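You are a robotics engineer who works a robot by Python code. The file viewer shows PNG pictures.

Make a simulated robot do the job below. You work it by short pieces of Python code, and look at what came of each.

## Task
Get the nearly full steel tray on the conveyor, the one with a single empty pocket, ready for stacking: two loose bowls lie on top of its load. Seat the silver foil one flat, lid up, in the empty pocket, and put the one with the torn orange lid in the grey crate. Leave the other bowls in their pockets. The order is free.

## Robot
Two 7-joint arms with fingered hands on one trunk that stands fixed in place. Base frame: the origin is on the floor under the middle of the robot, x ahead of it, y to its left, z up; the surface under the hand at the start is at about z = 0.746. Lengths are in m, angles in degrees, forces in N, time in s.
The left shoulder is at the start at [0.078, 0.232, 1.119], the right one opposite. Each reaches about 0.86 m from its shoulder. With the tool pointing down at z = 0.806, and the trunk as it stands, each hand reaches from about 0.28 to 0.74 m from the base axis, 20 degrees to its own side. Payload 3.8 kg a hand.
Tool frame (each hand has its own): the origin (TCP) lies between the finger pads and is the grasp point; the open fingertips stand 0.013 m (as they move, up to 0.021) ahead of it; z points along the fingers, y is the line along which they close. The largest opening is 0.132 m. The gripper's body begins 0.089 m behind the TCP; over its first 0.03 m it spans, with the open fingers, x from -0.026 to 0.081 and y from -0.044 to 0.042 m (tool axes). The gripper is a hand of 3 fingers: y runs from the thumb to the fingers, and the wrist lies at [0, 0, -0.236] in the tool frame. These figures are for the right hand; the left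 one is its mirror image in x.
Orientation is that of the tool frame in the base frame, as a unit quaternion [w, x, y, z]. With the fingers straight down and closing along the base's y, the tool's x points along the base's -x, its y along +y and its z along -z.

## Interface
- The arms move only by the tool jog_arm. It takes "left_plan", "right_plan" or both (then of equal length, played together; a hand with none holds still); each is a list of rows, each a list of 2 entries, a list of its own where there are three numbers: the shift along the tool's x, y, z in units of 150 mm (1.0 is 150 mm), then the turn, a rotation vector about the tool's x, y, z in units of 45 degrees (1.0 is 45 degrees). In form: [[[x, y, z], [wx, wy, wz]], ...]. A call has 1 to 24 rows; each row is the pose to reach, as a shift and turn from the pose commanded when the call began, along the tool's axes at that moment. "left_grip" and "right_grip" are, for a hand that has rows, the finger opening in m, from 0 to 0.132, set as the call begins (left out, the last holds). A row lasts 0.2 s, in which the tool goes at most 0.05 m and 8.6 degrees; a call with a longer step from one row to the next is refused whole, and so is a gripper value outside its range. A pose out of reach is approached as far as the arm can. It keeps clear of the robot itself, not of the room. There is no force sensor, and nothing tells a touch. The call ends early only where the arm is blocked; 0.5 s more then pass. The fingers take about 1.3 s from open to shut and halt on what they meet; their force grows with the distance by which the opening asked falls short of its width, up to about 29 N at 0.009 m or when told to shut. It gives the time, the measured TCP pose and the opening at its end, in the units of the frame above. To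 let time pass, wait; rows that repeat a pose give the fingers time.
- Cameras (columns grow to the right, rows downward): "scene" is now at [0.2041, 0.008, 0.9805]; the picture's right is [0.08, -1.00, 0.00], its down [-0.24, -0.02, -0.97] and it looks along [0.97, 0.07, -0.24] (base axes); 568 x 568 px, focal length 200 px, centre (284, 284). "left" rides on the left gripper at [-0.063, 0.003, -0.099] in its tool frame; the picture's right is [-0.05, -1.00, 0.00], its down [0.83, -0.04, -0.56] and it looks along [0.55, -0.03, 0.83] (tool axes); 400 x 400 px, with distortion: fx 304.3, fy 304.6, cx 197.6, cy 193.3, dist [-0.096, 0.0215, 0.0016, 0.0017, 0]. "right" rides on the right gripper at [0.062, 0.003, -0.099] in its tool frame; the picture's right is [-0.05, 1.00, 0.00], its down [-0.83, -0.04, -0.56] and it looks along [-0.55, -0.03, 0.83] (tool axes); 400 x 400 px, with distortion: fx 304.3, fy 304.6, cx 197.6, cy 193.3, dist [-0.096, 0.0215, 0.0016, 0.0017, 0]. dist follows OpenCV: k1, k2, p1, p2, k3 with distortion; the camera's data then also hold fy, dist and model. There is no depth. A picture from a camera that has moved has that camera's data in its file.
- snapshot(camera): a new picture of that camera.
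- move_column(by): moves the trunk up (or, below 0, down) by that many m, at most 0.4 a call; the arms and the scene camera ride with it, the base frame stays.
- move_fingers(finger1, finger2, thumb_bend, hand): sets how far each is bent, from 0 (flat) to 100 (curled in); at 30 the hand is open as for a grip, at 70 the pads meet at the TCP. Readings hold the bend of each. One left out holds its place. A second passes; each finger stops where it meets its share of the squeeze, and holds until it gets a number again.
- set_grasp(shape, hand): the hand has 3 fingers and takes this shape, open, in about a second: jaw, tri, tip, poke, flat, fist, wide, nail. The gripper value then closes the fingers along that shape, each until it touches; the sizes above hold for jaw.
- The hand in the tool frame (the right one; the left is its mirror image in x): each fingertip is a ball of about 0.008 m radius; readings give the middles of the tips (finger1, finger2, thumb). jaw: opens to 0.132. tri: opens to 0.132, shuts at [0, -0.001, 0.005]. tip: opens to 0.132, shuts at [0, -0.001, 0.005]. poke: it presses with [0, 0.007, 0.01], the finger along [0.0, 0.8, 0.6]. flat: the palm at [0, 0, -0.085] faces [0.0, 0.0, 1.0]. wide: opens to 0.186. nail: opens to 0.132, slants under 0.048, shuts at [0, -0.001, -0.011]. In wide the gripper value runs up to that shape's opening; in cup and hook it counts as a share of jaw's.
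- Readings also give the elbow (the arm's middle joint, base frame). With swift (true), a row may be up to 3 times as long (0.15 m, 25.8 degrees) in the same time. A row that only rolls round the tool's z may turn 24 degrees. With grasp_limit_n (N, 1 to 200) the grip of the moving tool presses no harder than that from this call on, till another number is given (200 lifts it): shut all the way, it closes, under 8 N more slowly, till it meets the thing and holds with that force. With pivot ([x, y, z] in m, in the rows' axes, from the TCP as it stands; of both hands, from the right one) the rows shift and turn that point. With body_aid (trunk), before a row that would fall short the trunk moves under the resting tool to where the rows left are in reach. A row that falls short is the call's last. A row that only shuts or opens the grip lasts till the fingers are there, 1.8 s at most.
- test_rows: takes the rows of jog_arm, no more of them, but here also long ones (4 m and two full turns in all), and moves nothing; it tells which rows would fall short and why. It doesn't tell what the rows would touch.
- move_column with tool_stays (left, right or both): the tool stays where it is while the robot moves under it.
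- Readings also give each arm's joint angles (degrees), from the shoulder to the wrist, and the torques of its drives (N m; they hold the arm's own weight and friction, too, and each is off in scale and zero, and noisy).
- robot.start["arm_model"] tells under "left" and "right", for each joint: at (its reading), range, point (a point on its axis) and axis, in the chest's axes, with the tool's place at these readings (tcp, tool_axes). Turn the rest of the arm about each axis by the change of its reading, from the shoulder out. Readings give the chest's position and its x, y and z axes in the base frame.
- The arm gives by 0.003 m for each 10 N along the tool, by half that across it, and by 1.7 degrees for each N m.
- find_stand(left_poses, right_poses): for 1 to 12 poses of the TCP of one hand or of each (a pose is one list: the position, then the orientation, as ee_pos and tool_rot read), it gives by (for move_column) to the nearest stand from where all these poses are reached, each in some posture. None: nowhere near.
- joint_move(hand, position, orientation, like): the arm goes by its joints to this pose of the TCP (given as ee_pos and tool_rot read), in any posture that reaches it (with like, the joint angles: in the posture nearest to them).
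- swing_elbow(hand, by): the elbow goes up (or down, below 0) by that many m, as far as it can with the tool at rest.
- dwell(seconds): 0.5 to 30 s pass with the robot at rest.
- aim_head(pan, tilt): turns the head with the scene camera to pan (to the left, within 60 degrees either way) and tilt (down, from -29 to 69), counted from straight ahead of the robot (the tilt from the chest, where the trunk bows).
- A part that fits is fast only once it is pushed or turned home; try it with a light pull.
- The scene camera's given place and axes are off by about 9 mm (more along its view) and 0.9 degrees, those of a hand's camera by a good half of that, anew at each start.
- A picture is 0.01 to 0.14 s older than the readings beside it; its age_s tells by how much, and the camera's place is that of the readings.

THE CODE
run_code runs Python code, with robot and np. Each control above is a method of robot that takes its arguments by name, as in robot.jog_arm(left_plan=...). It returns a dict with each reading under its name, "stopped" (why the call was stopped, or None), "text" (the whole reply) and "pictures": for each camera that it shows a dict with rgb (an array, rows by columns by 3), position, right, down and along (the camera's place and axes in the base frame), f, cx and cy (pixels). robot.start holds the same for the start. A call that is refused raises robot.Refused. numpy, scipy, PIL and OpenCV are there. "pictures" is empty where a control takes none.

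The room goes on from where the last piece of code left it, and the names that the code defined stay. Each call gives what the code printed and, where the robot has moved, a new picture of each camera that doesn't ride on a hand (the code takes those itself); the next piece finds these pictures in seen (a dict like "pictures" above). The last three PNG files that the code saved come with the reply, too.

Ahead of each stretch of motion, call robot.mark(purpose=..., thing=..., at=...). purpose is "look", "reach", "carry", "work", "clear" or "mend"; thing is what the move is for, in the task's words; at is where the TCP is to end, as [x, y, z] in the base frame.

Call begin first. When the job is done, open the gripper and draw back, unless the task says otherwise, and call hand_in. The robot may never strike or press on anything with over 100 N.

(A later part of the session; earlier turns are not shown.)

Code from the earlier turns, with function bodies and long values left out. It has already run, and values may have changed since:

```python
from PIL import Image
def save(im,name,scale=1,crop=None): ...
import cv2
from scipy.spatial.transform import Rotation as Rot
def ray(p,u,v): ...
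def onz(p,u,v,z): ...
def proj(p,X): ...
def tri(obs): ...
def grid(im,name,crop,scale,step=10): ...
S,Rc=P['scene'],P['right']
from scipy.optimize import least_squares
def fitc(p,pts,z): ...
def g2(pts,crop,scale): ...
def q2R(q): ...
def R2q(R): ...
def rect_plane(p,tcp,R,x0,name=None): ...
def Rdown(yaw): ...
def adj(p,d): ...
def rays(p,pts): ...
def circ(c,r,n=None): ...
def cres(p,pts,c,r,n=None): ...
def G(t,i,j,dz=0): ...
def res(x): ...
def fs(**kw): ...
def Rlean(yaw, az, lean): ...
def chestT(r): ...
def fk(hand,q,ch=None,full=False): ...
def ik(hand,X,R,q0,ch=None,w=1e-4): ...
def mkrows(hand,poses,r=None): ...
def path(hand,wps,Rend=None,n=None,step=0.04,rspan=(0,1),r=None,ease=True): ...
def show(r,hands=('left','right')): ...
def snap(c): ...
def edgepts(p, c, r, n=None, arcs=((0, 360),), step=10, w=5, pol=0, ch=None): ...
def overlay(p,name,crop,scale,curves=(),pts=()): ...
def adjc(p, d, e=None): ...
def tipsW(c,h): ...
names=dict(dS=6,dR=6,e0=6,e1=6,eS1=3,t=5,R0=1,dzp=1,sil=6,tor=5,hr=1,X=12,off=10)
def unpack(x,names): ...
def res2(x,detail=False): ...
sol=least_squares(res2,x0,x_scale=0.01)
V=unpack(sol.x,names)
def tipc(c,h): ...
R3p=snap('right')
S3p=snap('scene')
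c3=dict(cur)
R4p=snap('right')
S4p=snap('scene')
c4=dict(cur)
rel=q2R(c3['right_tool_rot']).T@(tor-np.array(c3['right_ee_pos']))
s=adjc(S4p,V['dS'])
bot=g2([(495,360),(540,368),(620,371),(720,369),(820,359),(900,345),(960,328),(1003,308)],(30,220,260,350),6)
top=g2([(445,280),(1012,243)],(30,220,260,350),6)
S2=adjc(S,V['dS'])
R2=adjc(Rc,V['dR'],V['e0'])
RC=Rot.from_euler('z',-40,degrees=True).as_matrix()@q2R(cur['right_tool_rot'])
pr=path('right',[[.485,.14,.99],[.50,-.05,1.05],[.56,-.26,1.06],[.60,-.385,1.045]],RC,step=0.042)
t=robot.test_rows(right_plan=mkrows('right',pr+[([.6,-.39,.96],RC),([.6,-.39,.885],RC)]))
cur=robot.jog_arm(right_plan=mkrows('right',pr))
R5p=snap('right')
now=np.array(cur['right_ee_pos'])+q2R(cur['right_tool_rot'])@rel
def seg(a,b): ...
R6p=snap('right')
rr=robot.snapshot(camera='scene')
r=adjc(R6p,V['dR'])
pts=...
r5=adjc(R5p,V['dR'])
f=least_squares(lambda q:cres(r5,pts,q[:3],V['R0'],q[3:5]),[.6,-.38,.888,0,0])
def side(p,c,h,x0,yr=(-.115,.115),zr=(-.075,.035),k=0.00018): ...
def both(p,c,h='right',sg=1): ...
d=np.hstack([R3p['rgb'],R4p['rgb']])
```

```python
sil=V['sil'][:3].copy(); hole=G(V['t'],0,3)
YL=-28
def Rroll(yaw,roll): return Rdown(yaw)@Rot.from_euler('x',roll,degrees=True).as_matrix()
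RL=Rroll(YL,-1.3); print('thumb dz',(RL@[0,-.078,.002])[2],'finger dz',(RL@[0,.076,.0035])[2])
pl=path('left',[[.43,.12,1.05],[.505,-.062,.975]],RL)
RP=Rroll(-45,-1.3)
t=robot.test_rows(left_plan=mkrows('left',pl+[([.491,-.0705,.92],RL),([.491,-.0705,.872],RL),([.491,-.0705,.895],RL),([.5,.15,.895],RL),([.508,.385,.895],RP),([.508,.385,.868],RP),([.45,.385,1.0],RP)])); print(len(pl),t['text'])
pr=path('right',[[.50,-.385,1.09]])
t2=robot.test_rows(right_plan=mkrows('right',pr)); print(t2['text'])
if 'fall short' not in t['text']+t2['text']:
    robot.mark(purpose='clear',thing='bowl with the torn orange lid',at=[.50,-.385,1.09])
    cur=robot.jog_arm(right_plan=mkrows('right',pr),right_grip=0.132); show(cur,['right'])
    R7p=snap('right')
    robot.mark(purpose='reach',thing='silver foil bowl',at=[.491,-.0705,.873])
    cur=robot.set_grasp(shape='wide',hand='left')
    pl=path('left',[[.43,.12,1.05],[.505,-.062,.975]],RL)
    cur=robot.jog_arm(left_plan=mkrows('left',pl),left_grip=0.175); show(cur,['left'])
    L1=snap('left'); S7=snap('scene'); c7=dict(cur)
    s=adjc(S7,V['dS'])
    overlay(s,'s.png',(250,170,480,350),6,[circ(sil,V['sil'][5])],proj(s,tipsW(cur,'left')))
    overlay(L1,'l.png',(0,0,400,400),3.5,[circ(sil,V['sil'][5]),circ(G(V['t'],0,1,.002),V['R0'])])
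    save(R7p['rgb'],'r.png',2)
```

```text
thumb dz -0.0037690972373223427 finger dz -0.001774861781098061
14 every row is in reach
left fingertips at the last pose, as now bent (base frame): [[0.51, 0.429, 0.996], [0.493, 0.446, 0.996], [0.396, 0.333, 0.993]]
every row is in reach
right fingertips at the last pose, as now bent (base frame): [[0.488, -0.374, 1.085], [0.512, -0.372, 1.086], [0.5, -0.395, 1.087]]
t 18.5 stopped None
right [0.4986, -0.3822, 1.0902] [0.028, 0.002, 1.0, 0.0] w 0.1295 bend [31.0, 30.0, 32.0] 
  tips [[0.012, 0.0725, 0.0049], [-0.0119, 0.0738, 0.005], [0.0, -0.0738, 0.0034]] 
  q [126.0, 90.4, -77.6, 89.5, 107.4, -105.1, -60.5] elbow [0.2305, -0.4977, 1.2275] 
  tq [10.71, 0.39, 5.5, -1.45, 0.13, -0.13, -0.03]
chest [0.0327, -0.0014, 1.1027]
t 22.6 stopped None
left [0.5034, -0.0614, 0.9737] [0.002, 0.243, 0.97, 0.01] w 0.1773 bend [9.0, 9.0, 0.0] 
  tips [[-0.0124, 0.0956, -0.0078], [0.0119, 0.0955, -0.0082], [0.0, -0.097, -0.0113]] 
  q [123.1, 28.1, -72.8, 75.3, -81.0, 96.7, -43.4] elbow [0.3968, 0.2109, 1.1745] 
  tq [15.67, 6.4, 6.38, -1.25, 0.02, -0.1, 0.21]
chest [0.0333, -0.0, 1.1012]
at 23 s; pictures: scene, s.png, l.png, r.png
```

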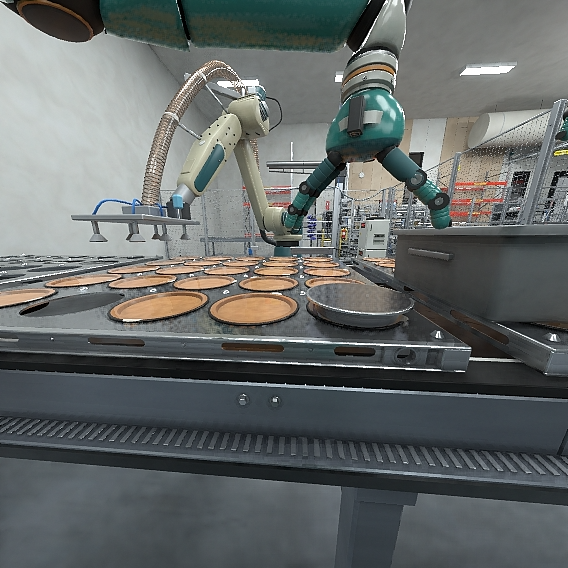

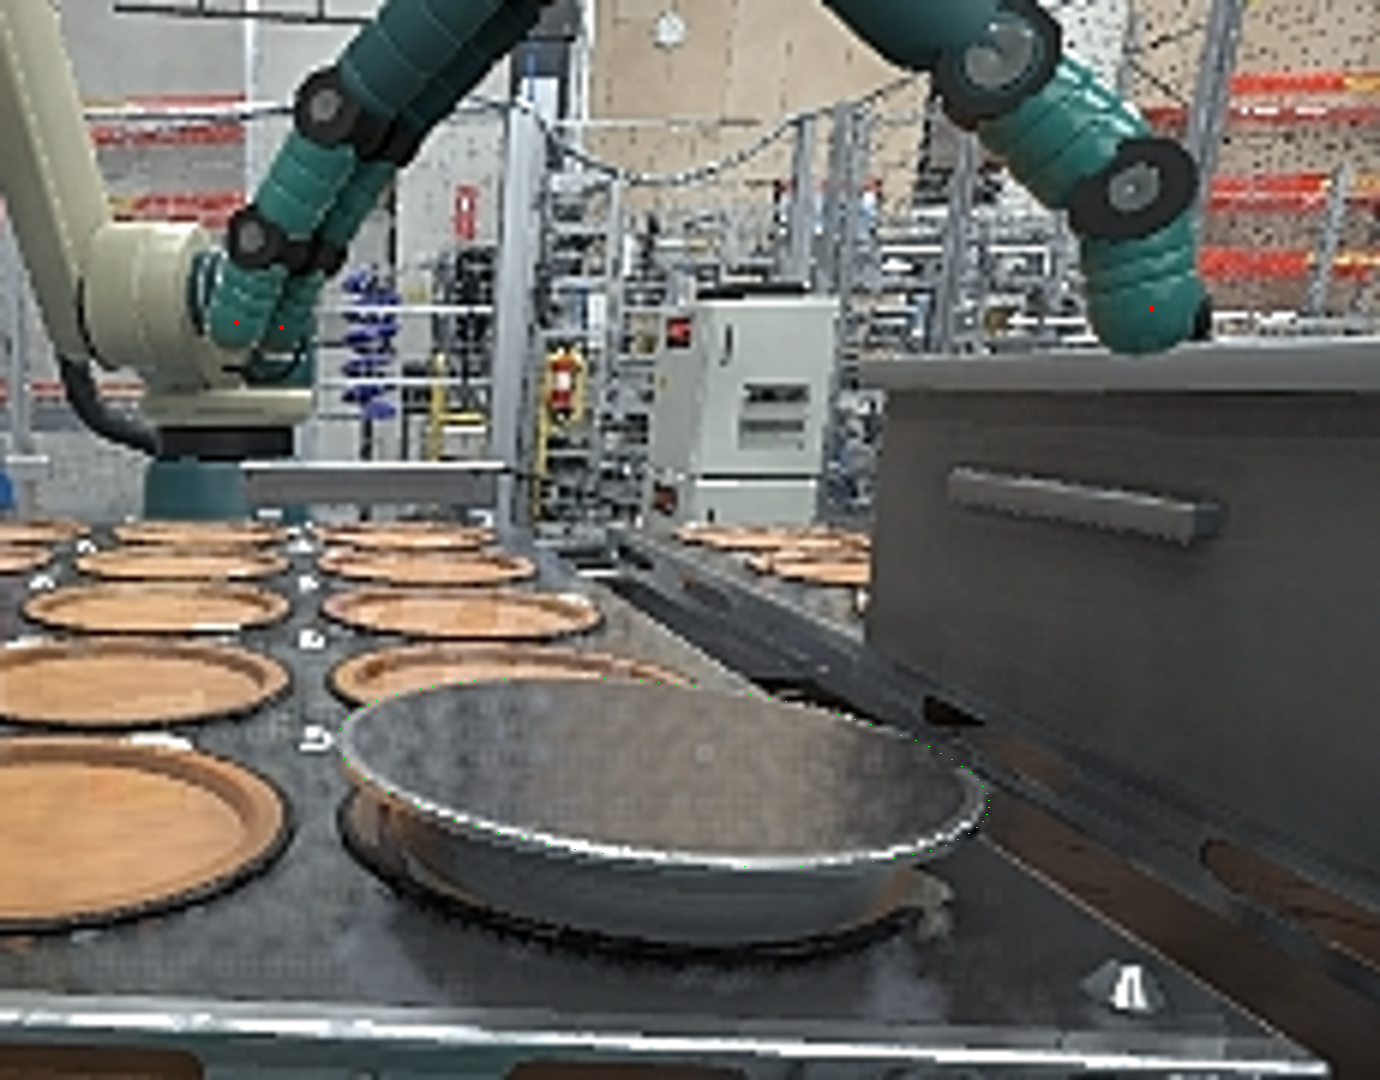

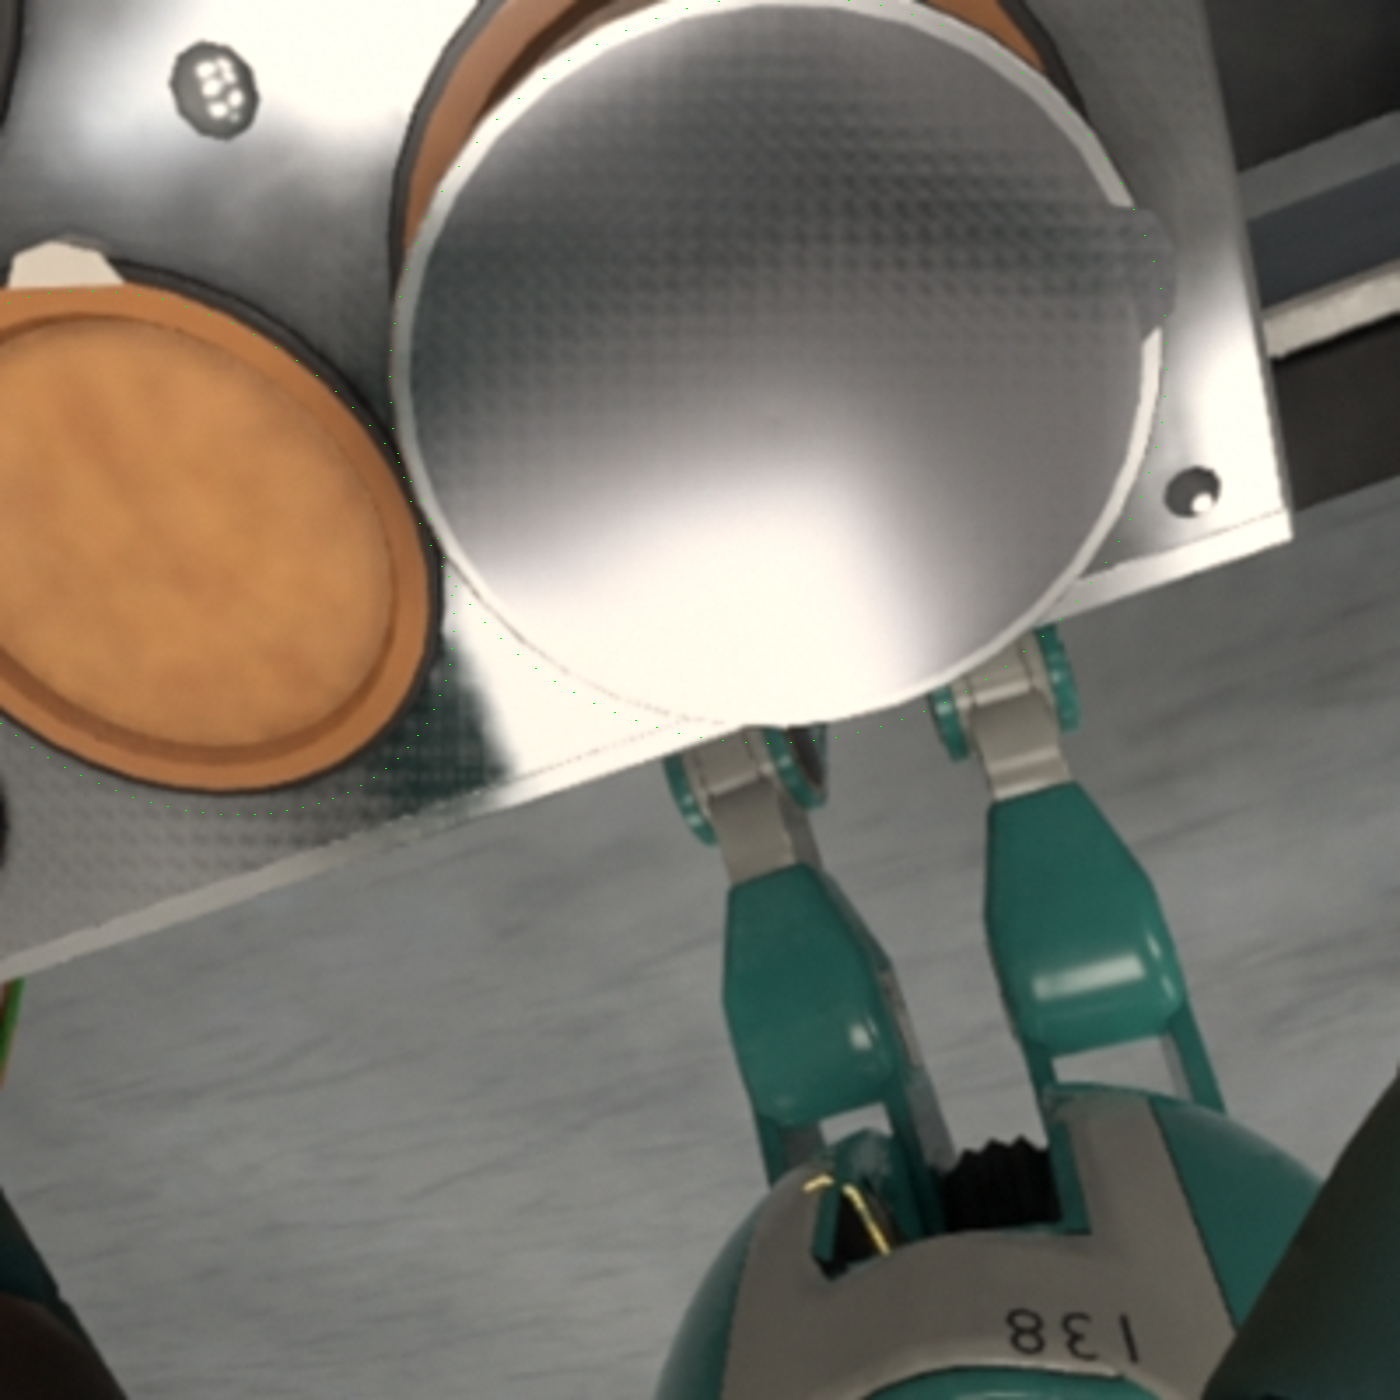

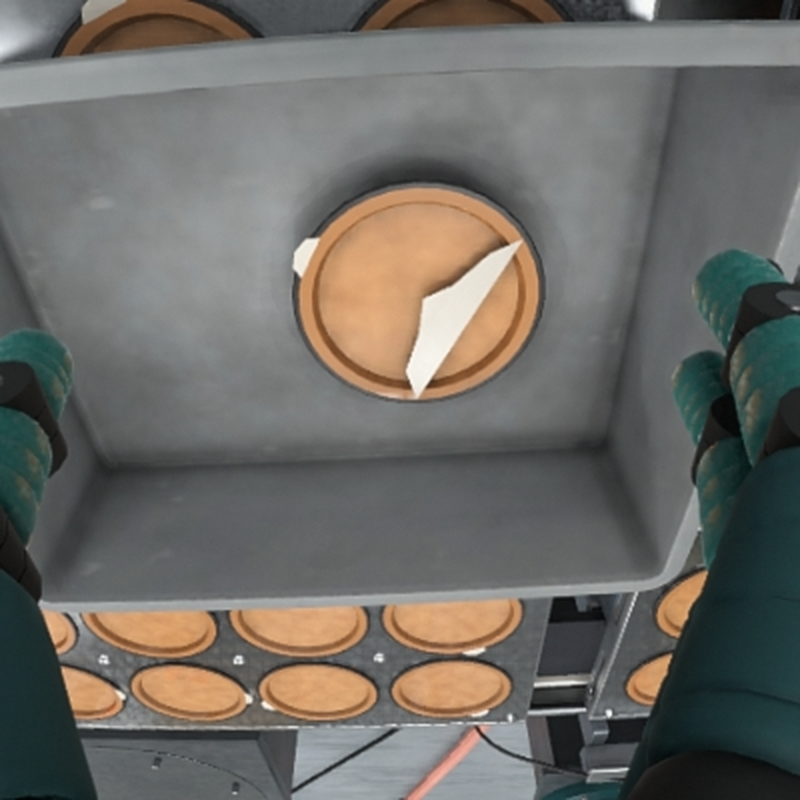

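```python
cr=(0,0,400,400)
silL=g2([(391,370),(400,280),(428,205),(480,115),(560,52),(660,8),(940,10),(1020,55),(1085,120),(1130,200),(1162,360),(1150,450),(1112,535),(1055,607),(970,670),(890,708),(800,726),(700,722),(600,693),(515,638),(450,565),(408,475)],cr,3.5)
b01L=g2([(150,262),(240,288),(330,352),(395,440),(437,540),(441,610),(415,690),(360,752),(290,786),(220,794),(130,782),(50,750),(5,718)],cr,3.5)
b00L=g2([(478,3),(430,70),(402,140),(389,220),(1015,3),(1060,58),(1086,112)],cr,3.5)
pinL=g2([(214,90)],cr,3.5)[0]; coneL=g2([(1194,493)],cr,3.5)[0]; cornL=g2([(1292,539)],cr,3.5)[0]
tipS7=g2([(238,320),(284,325),(1144,303)],(250,170,480,350),6)
names3=dict(names); names3.update(dL=6,eL=6,eS7=3,o00=2,kL=3)
N2=len(sol.x)
def res3(x,detail=False):
    o=res2(x[:N2],True); v=unpack(x,names3); t=v['t']; sil=v['sil']
    l=adjc(L1,v['dL'],v['eL']+np.r_[v['kL'],0,0,0]); s7=adjc(S7,v['dS'],np.r_[v['eS7'],0,0,0]); X=v['X'].reshape(-1,3)
    o['pr3']=np.r_[v['dL'][:3]/[.003,.003,.005],v['dL'][3:]/np.radians(.35),v['eL'][:3]/.0007,v['eL'][3:]/np.radians(.12),v['eS7']/.0007,v['o00']/.001,v['kL']/.001]
    o['silL']=cres(l,silL,sil[:3],sil[5],sil[3:5])/.8
    o['b01L']=cres(l,b01L,G(t,0,1,.002)+np.r_[v['off'][:2],0],v['R0'])/1.
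    o['b00L']=cres(l,b00L,G(t,0,0,.002)+np.r_[v['o00'],0],v['R0'])/1.
    o['ptsL']=np.r_[proj(l,G(t,.5,.5,v['dzp']))[0]-pinL,proj(l,X[1])[0]-coneL,proj(l,X[0])[0]-cornL]/1.2
    o['tip7']=((proj(s7,tipsW(c7,'left')[[1,0,2]]+v['kL'])-tipS7)/.8).ravel()
    return o if detail else np.concatenate(list(o.values()))
print(proj(adjc(S7,V['dS']),tipsW(c7,'left')),tipS7)
sol3=least_squares(res3,np.r_[sol.x,np.zeros(20)],x_scale=0.01); V3=unpack(sol3.x,names3); SD3=unpack(np.sqrt(np.diag(np.linalg.inv(sol3.jac.T@sol3.jac))),names3)
for k in ('dS','dL','kL','t','R0','sil','hr','o00','X'): print(k,V3[k],'+-',SD3[k])
D=res3(sol3.x,True); print({k:round(float(np.sqrt((a**2).mean())),2) for k,a in D.items()}); print(D['tip7'])
print('hole',G(V3['t'],0,3))
l=adjc(L1,V3['dL'],V3['eL'])
for uv in g2([(1130,207),(1170,240),(1162,328)],cr,3.5):
    d=onz(l,*uv,V3['sil'][2])-V3['sil'][:3]; print('tab',np.degrees(np.arctan2(d[1],d[0])),np.linalg.norm(d[:2]))
```

```text
[[296.3498 224.1473]
 [288.9792 223.3189]
 [441.3755 220.8444]] [(289.1666666666667, 222.83333333333334), (296.8333333333333, 223.66666666666666), (440.16666666666663, 220.0)]
dS [-0.005   0.009   0.0081 -0.0111  0.0088 -0.0013] +- [0.0013 0.0009 0.0009 0.0017 0.0032 0.0014]
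dL [-0.001   0.0039  0.0009  0.0016  0.0115 -0.0103] +- [0.0013 0.0016 0.0014 0.0046 0.0041 0.0041]
kL [ 0.0001 -0.0001  0.0004] +- [0.0009 0.0008 0.0008]
t [ 0.5073 -0.0736  0.8541 -0.0032  0.1529] +- [0.0014 0.001  0.001  0.0032 0.0006]
R0 0.07100192583593849 +- 0.0002562587285776931
sil [ 0.49   -0.0709  0.884  -0.0033 -0.0001  0.0712] +- [0.0013 0.0009 0.0009 0.0048 0.0047 0.0003]
hr 0.06297361444743935 +- 0.000322566823145735
o00 [0.0001 0.0009] +- [0.0006 0.0005]
X [ 0.4064 -0.1674  0.8555  0.4284 -0.1477  0.8578  0.3893  0.0706  0.7899  0.389   0.0348  0.7907] +- [0.0014 0.0013 0.0013 0.0014 0.0012 0.0013 0.002  0.0013 0.0025 0.0019 0.0012 0.0024]
{'pr': 0.71, 'pS': 0.51, 'pR': 0.48, 'pR1': 0.52, 'b0': 0.44, 'b1': 0.48, 'b2': 0.62, 'b3': 0.57, 'b4': 0.51, 'b5': 1.1, 'b6': 0.84, 'b7': 0.94, 'b8': 0.85, 'hS': 0.49, 'hR1': 1.26, 'sS': 0.64, 'sR': 0.85, 'tS': 0.59, 'tR1': 0.9, 'X': 0.23, 'tipS': 0.7, 'tipR': 0.44, 'pr3': 0.72, 'silL': 0.8, 'b01L': 1.15, 'b00L': 0.78, 'ptsL': 0.21, 'tip7': 0.46}
[-0.4257 -0.048  -0.835  -0.0049  0.5343  0.3234]
hole [0.5088 0.3852 0.8541]
tab -80.75844411882309 0.0700863901866228
tab -87.48385729758272 0.0744644117148774
tab -99.21743508847987 0.07085092511985701
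at 23 s; pictures: none, as the robot has not moved
```

```python
V=V3; sil=V['sil'][:3].copy(); hole=G(V['t'],0,3)
pl=path('left',[[.492,-.0695,.93],[.490,-.0705,.90],[.490,-.0705,.874]],RL,step=0.025)
cur=robot.jog_arm(left_plan=mkrows('left',pl),left_grip=0.165); show(cur,['left'])
L2=snap('left'); S8=snap('scene'); c8=dict(cur)
s=adjc(S8,V['dS']); l=adjc(L2,V['dL'])
overlay(s,'s.png',(250,220,480,360),6,[circ(sil,V['sil'][5])],proj(s,tipsW(cur,'left')))
overlay(l,'l.png',(0,0,400,400),3,[circ(sil,V['sil'][5])],proj(l,tipsW(cur,'left')))
print(tipsW(cur,'left'))
```

```text
t 24.0 stopped None
left [0.4914, -0.0711, 0.8752] [0.002, 0.242, 0.97, 0.009] w 0.1664 bend [14.0, 14.0, 2.0] 
  tips [[-0.0118, 0.0909, -0.0064], [0.0121, 0.0909, -0.0061], [0.0007, -0.0913, -0.006]] 
  q [114.9, 25.7, -77.5, 80.2, -87.8, 88.3, -39.0] elbow [0.4037, 0.2093, 1.1193] 
  tq [16.01, 5.88, 6.28, -0.59, 0.02, -0.03, 0.19]
chest [0.0333, 0.0001, 1.1012]
[[ 0.5445  0.0035  0.8833]
 [ 0.5234  0.0147  0.883 ]
 [ 0.4479 -0.1515  0.8795]]
at 24 s; pictures: scene, s.png, l.png
```

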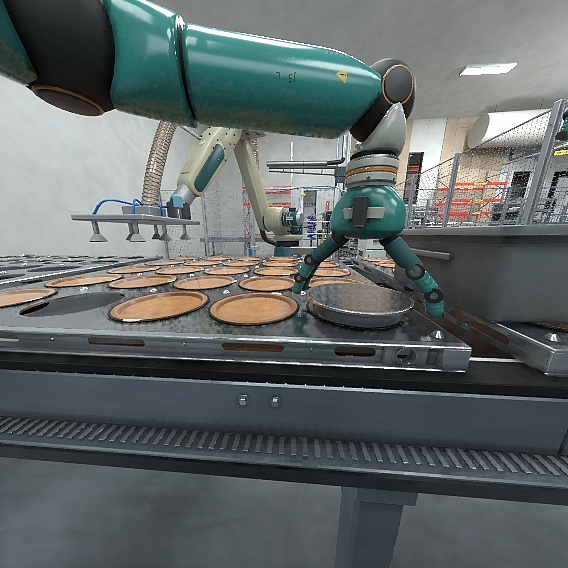

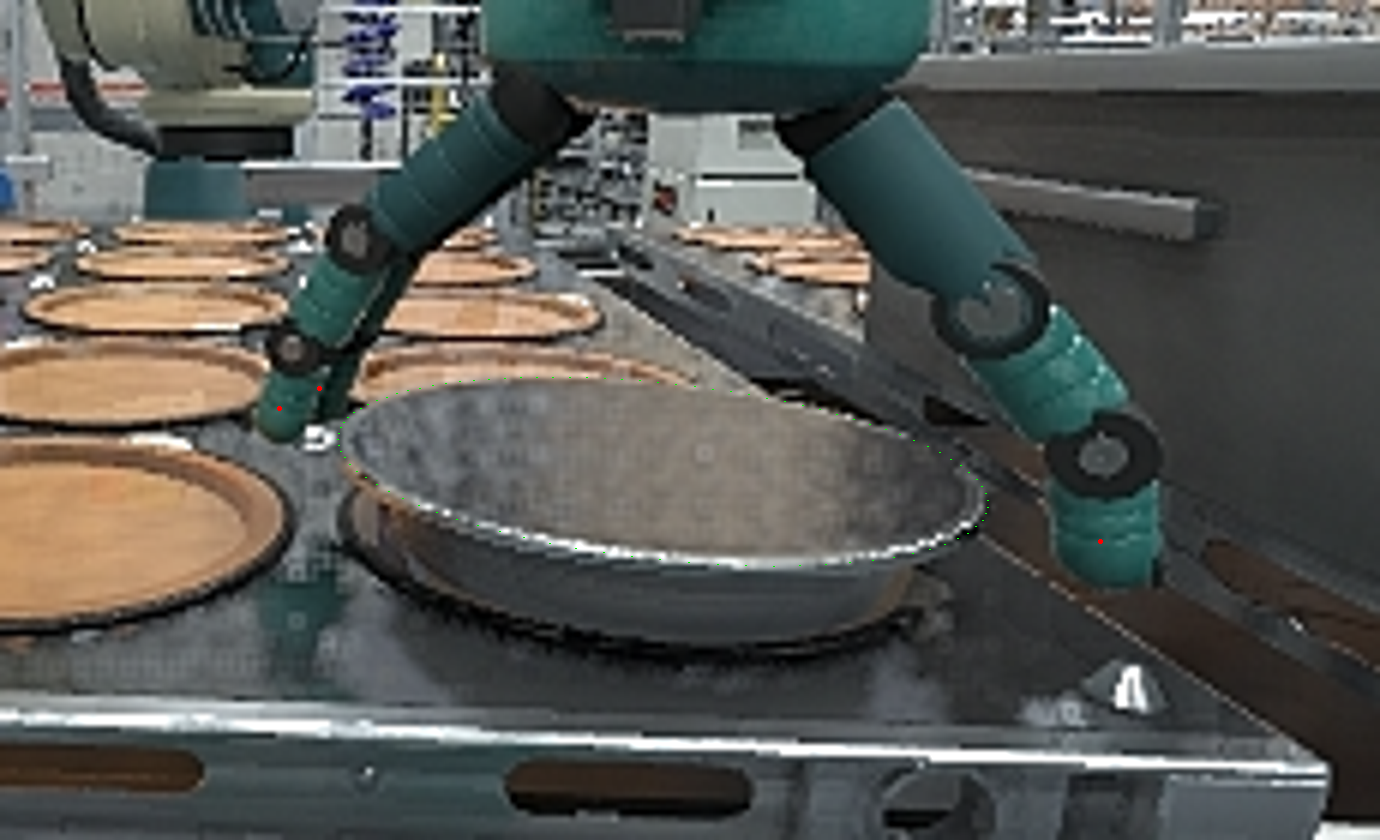

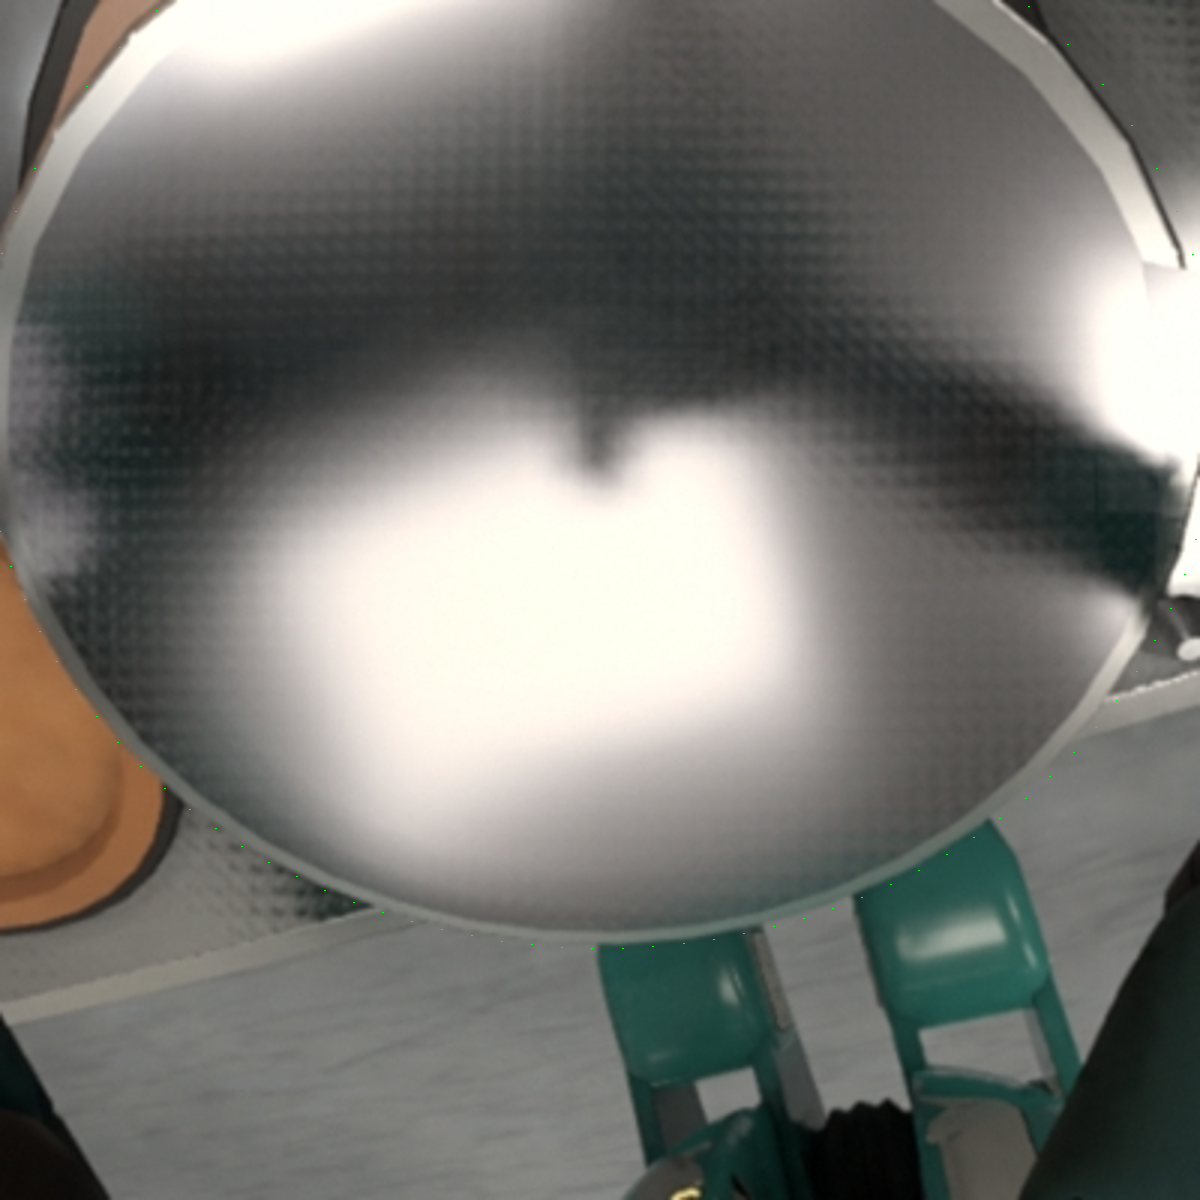

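```python
p=np.array(cur['left_ee_pos'])+[-0.0005,0,-0.002]
cur=robot.jog_arm(left_plan=mkrows('left',[(p,q2R(cur['left_tool_rot']))]),left_grip=0.0,grasp_limit_n=10); show(cur,['left'])
L3=snap('left'); S9=snap('scene'); c9=dict(cur)
s=adjc(S9,V['dS']); l=adjc(L3,V['dL'])
overlay(s,'s.png',(250,220,480,360),6,[circ(sil,V['sil'][5])],proj(s,tipsW(cur,'left')))
overlay(l,'l.png',(0,0,400,400),3,[circ(sil,V['sil'][5])],proj(l,tipsW(cur,'left')))
print(tipsW(cur,'left'))
```

```text
t 24.7 stopped None
left [0.4917, -0.0712, 0.8721] [0.002, 0.242, 0.97, 0.009] w 0.1519 bend [21.0, 21.0, 17.0] 
  tips [[-0.0123, 0.0842, -0.0002], [0.0125, 0.0833, -0.0005], [-0.0003, -0.0848, -0.0017]] 
  q [115.8, 25.9, -79.0, 80.2, -86.8, 87.2, -39.0] elbow [0.4007, 0.212, 1.1267] 
  tq [15.65, 6.06, 6.59, -1.19, 0.02, 0.02, 0.13]
chest [0.0335, 0.0001, 1.1009]
[[ 0.5421 -0.0027  0.8738]
 [ 0.5198  0.0082  0.8741]
 [ 0.4521 -0.1462  0.8722]]
at 25 s; pictures: scene, s.png, l.png
```

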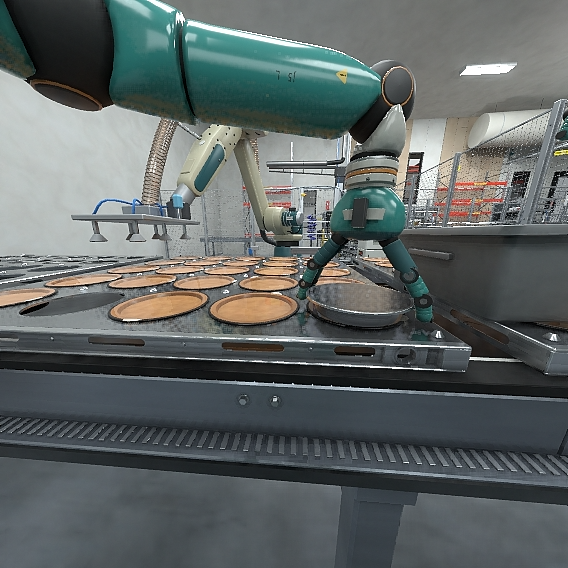

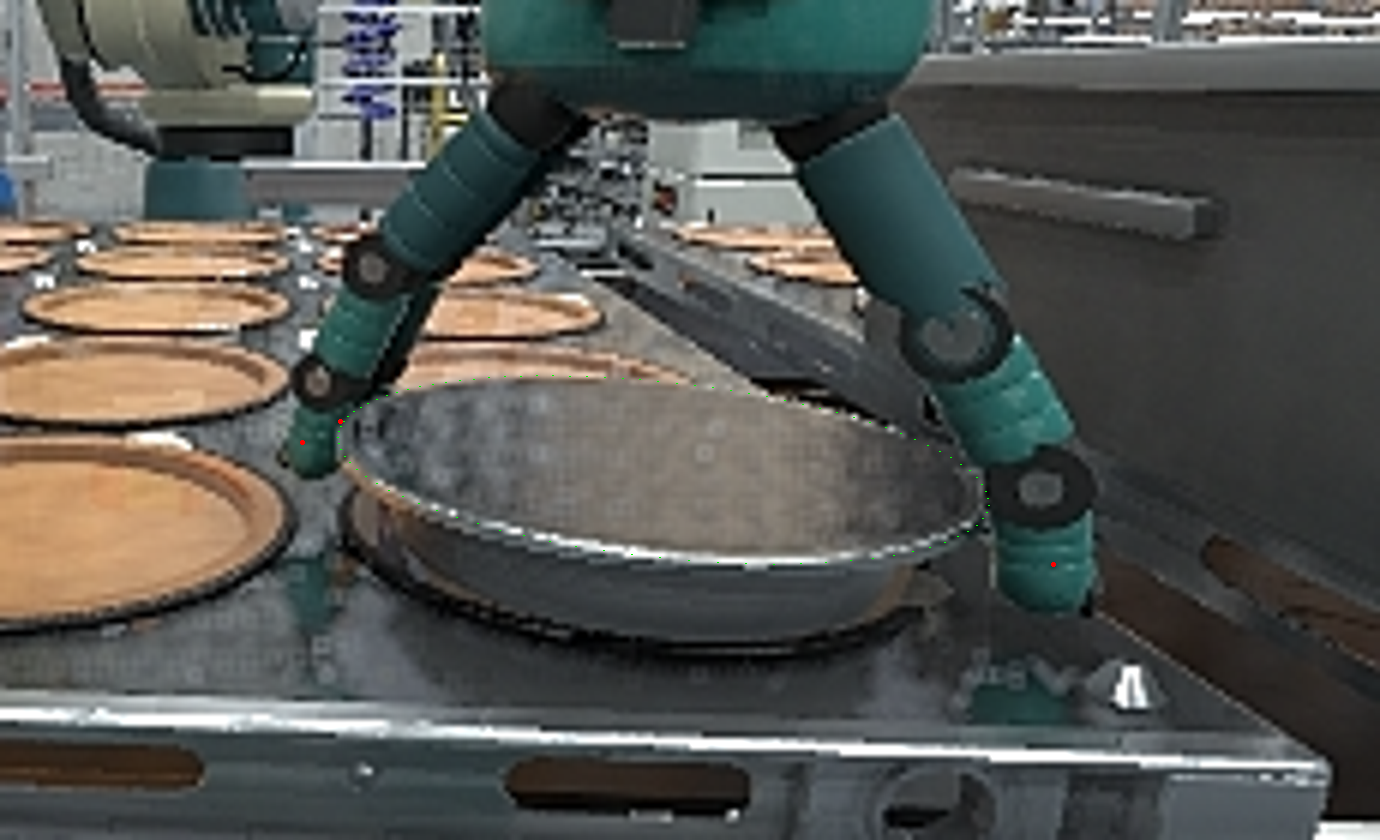

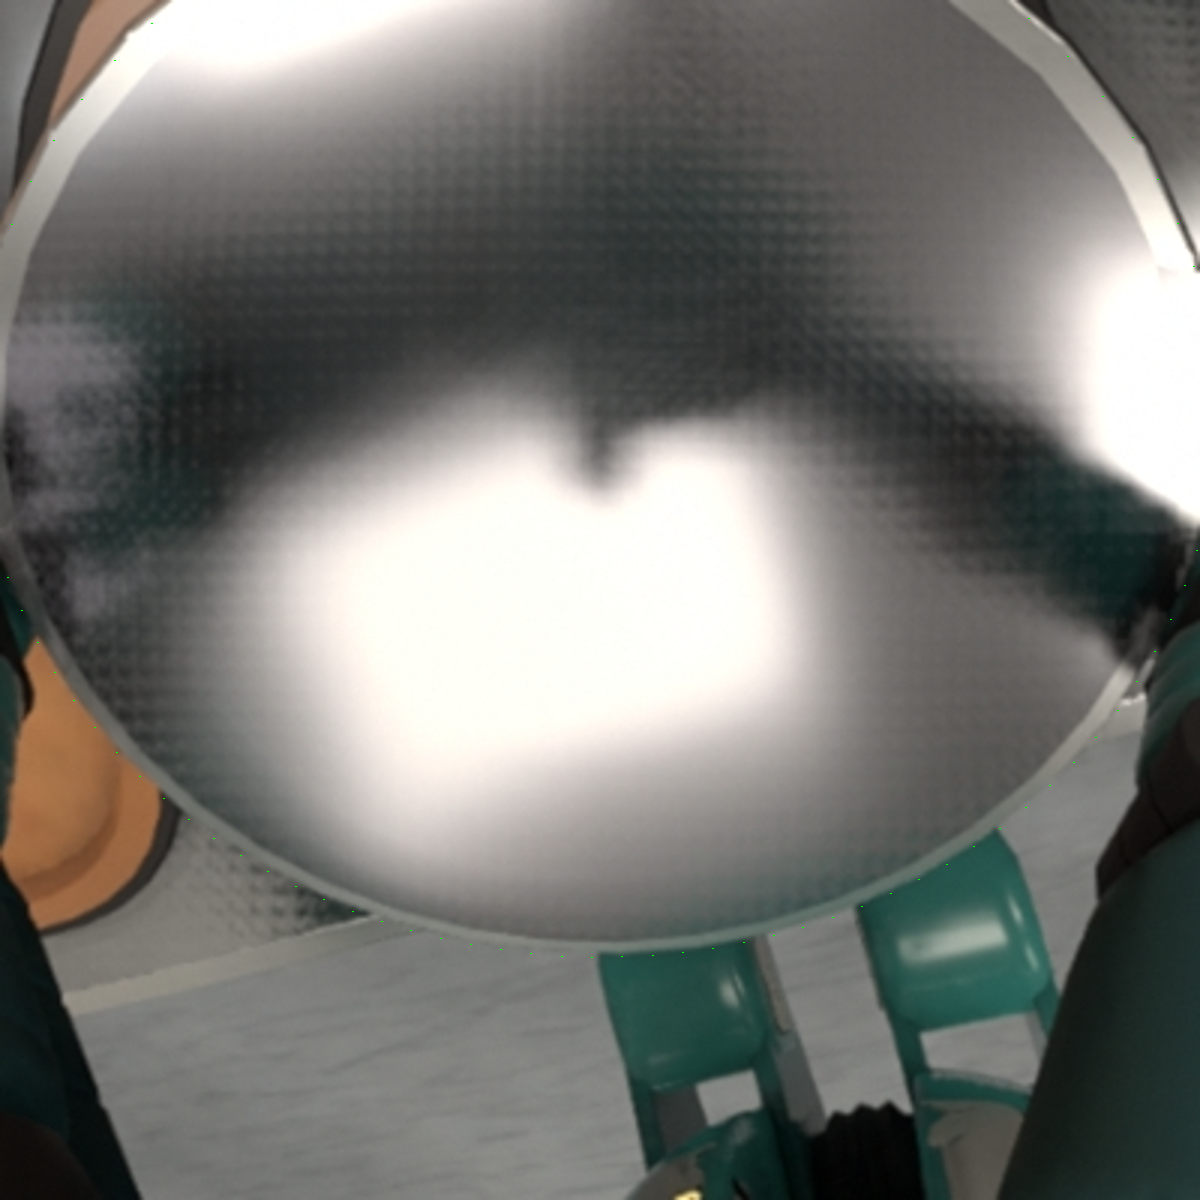

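```python
cur=robot.dwell(seconds=0.7); show(cur,['left'])
L3=snap('left'); S9=snap('scene'); c9=dict(cur)
s=adjc(S9,V['dS']); l=adjc(L3,V['dL'])
overlay(s,'s.png',(250,220,480,360),6,[circ(sil,V['sil'][5])],proj(s,tipsW(cur,'left')))
overlay(l,'l.png',(0,0,400,400),3,[circ(sil,V['sil'][5])],proj(l,tipsW(cur,'left')))
print(tipsW(cur,'left'))
```

```text
t 25.7 stopped None
left [0.4923, -0.071, 0.874] [0.002, 0.242, 0.97, 0.009] w 0.1424 bend [28.0, 26.0, 26.0] 
  tips [[-0.0121, 0.0777, 0.0031], [0.0119, 0.0779, 0.0035], [-0.0001, -0.0777, 0.002]] 
  q [115.8, 26.0, -78.9, 80.3, -86.8, 87.2, -39.0] elbow [0.4007, 0.212, 1.1267] 
  tq [15.12, 5.23, 6.09, -0.91, 0.12, -0.22, 0.14]
chest [0.0333, 0.0002, 1.1009]
[[ 0.5395 -0.0081  0.8723]
 [ 0.5184  0.0034  0.8719]
 [ 0.4559 -0.1396  0.8706]]
at 26 s; pictures: scene, s.png, l.png
```

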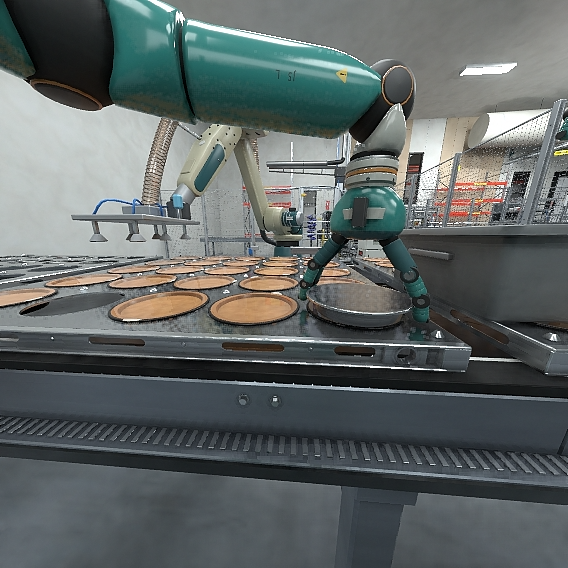

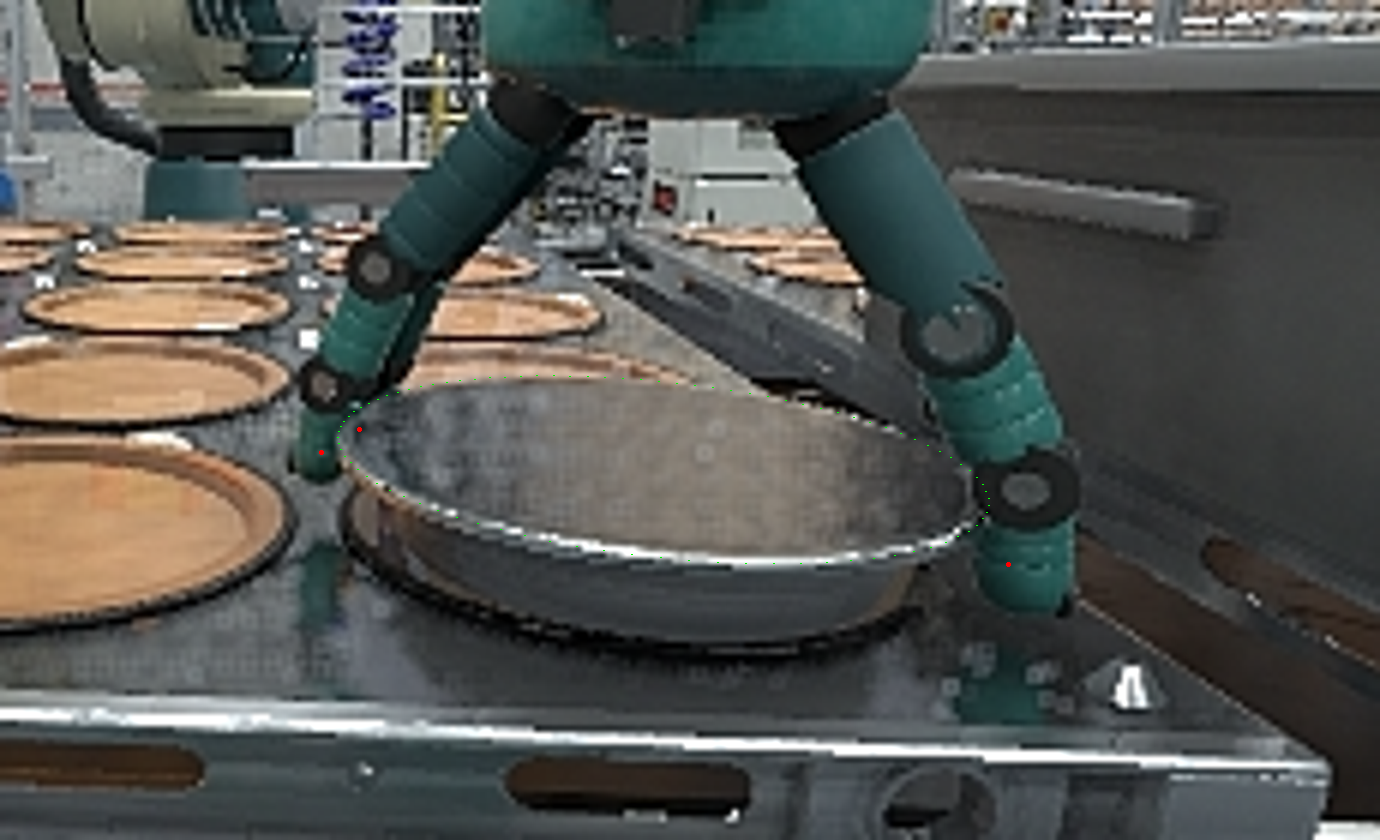

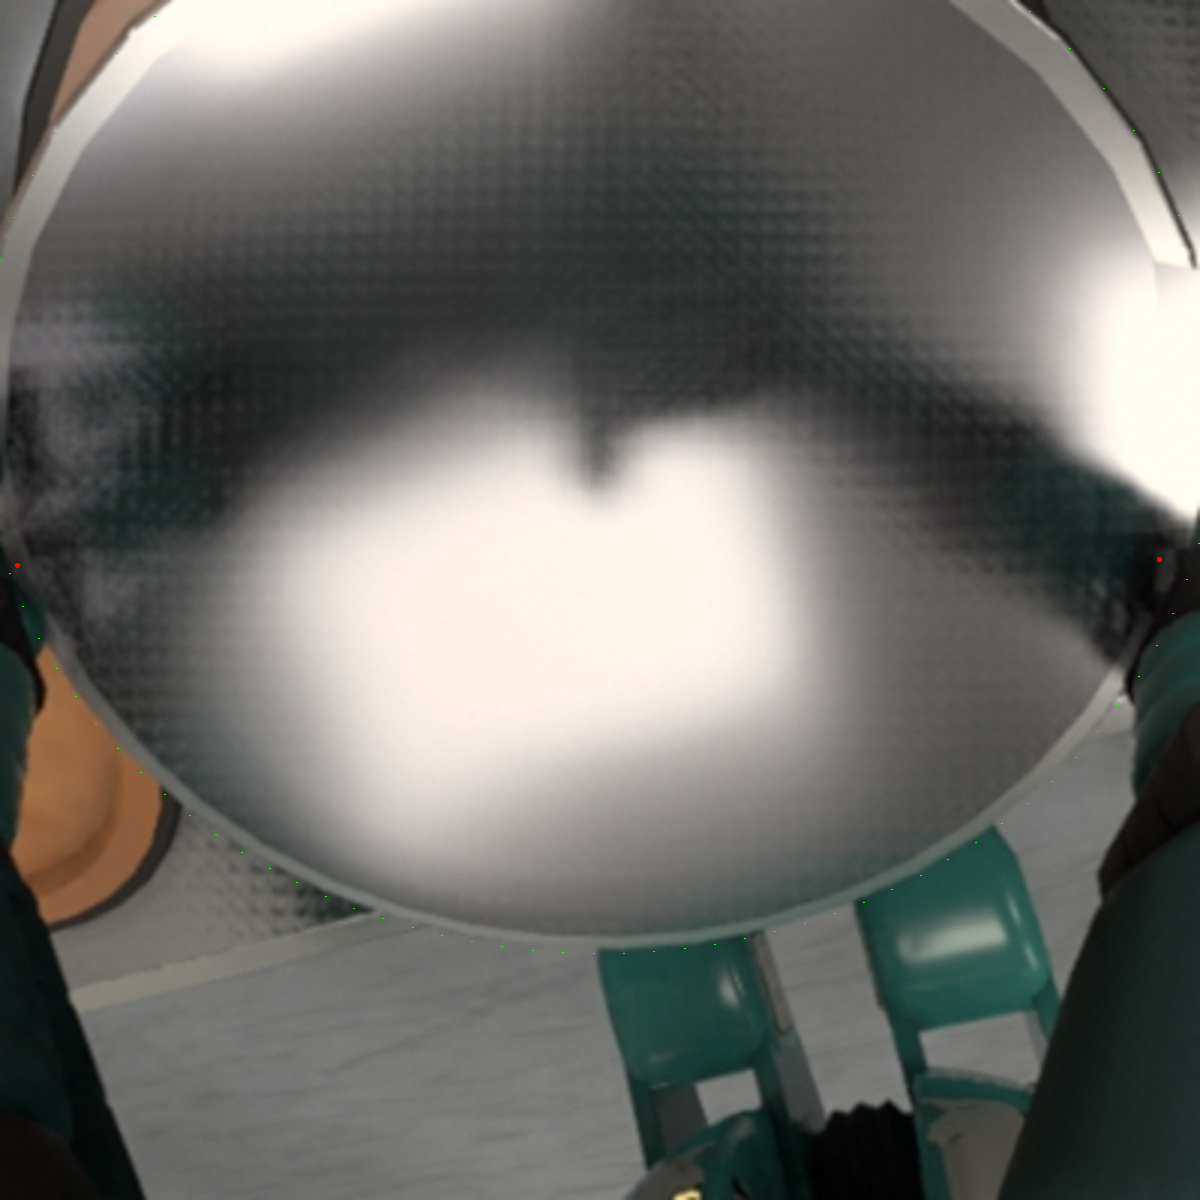

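```python
robot.mark(purpose='carry',thing='silver foil bowl',at=[float(hole[0]),float(hole[1]),0.869])
p=np.array(cur['left_ee_pos'])
pl=path('left',[p+[0,0,.010],p+[0,.004,.022]],step=0.012)
cur=robot.jog_arm(left_plan=mkrows('left',pl)); show(cur,['left'])
L4=snap('left'); S10=snap('scene'); c10=dict(cur)
relL=q2R(c9['left_tool_rot']).T@(sil-np.array([.4918,-.071,.8735]))
now=np.array(cur['left_ee_pos'])+q2R(cur['left_tool_rot'])@relL
s=adjc(S10,V['dS']); l=adjc(L4,V['dL'])
overlay(s,'s.png',(250,220,480,360),6,[circ(now,V['sil'][5])],proj(s,tipsW(cur,'left')))
save(np.hstack([L3['rgb'],L4['rgb']]),'l.png',2)
print(relL,now,len(pl))
```

```text
t 26.5 stopped None
left [0.4898, -0.0657, 0.8945] [0.002, 0.242, 0.97, 0.009] w 0.1389 bend [27.0, 27.0, 30.0] 
  tips [[-0.0118, 0.0777, 0.0039], [0.0119, 0.0779, 0.0035], [-0.0001, -0.0777, 0.002]] 
  q [117.3, 27.3, -77.7, 81.1, -85.3, 88.9, -39.1] elbow [0.4021, 0.2149, 1.1371] 
  tq [16.93, 5.58, 7.17, -1.56, 0.09, 0.11, 0.12]
chest [0.0336, 0.0002, 1.1009]
[ 0.0016 -0.0005 -0.0105] [ 0.488  -0.0656  0.905 ] 2
at 27 s; pictures: scene, s.png, l.png
```

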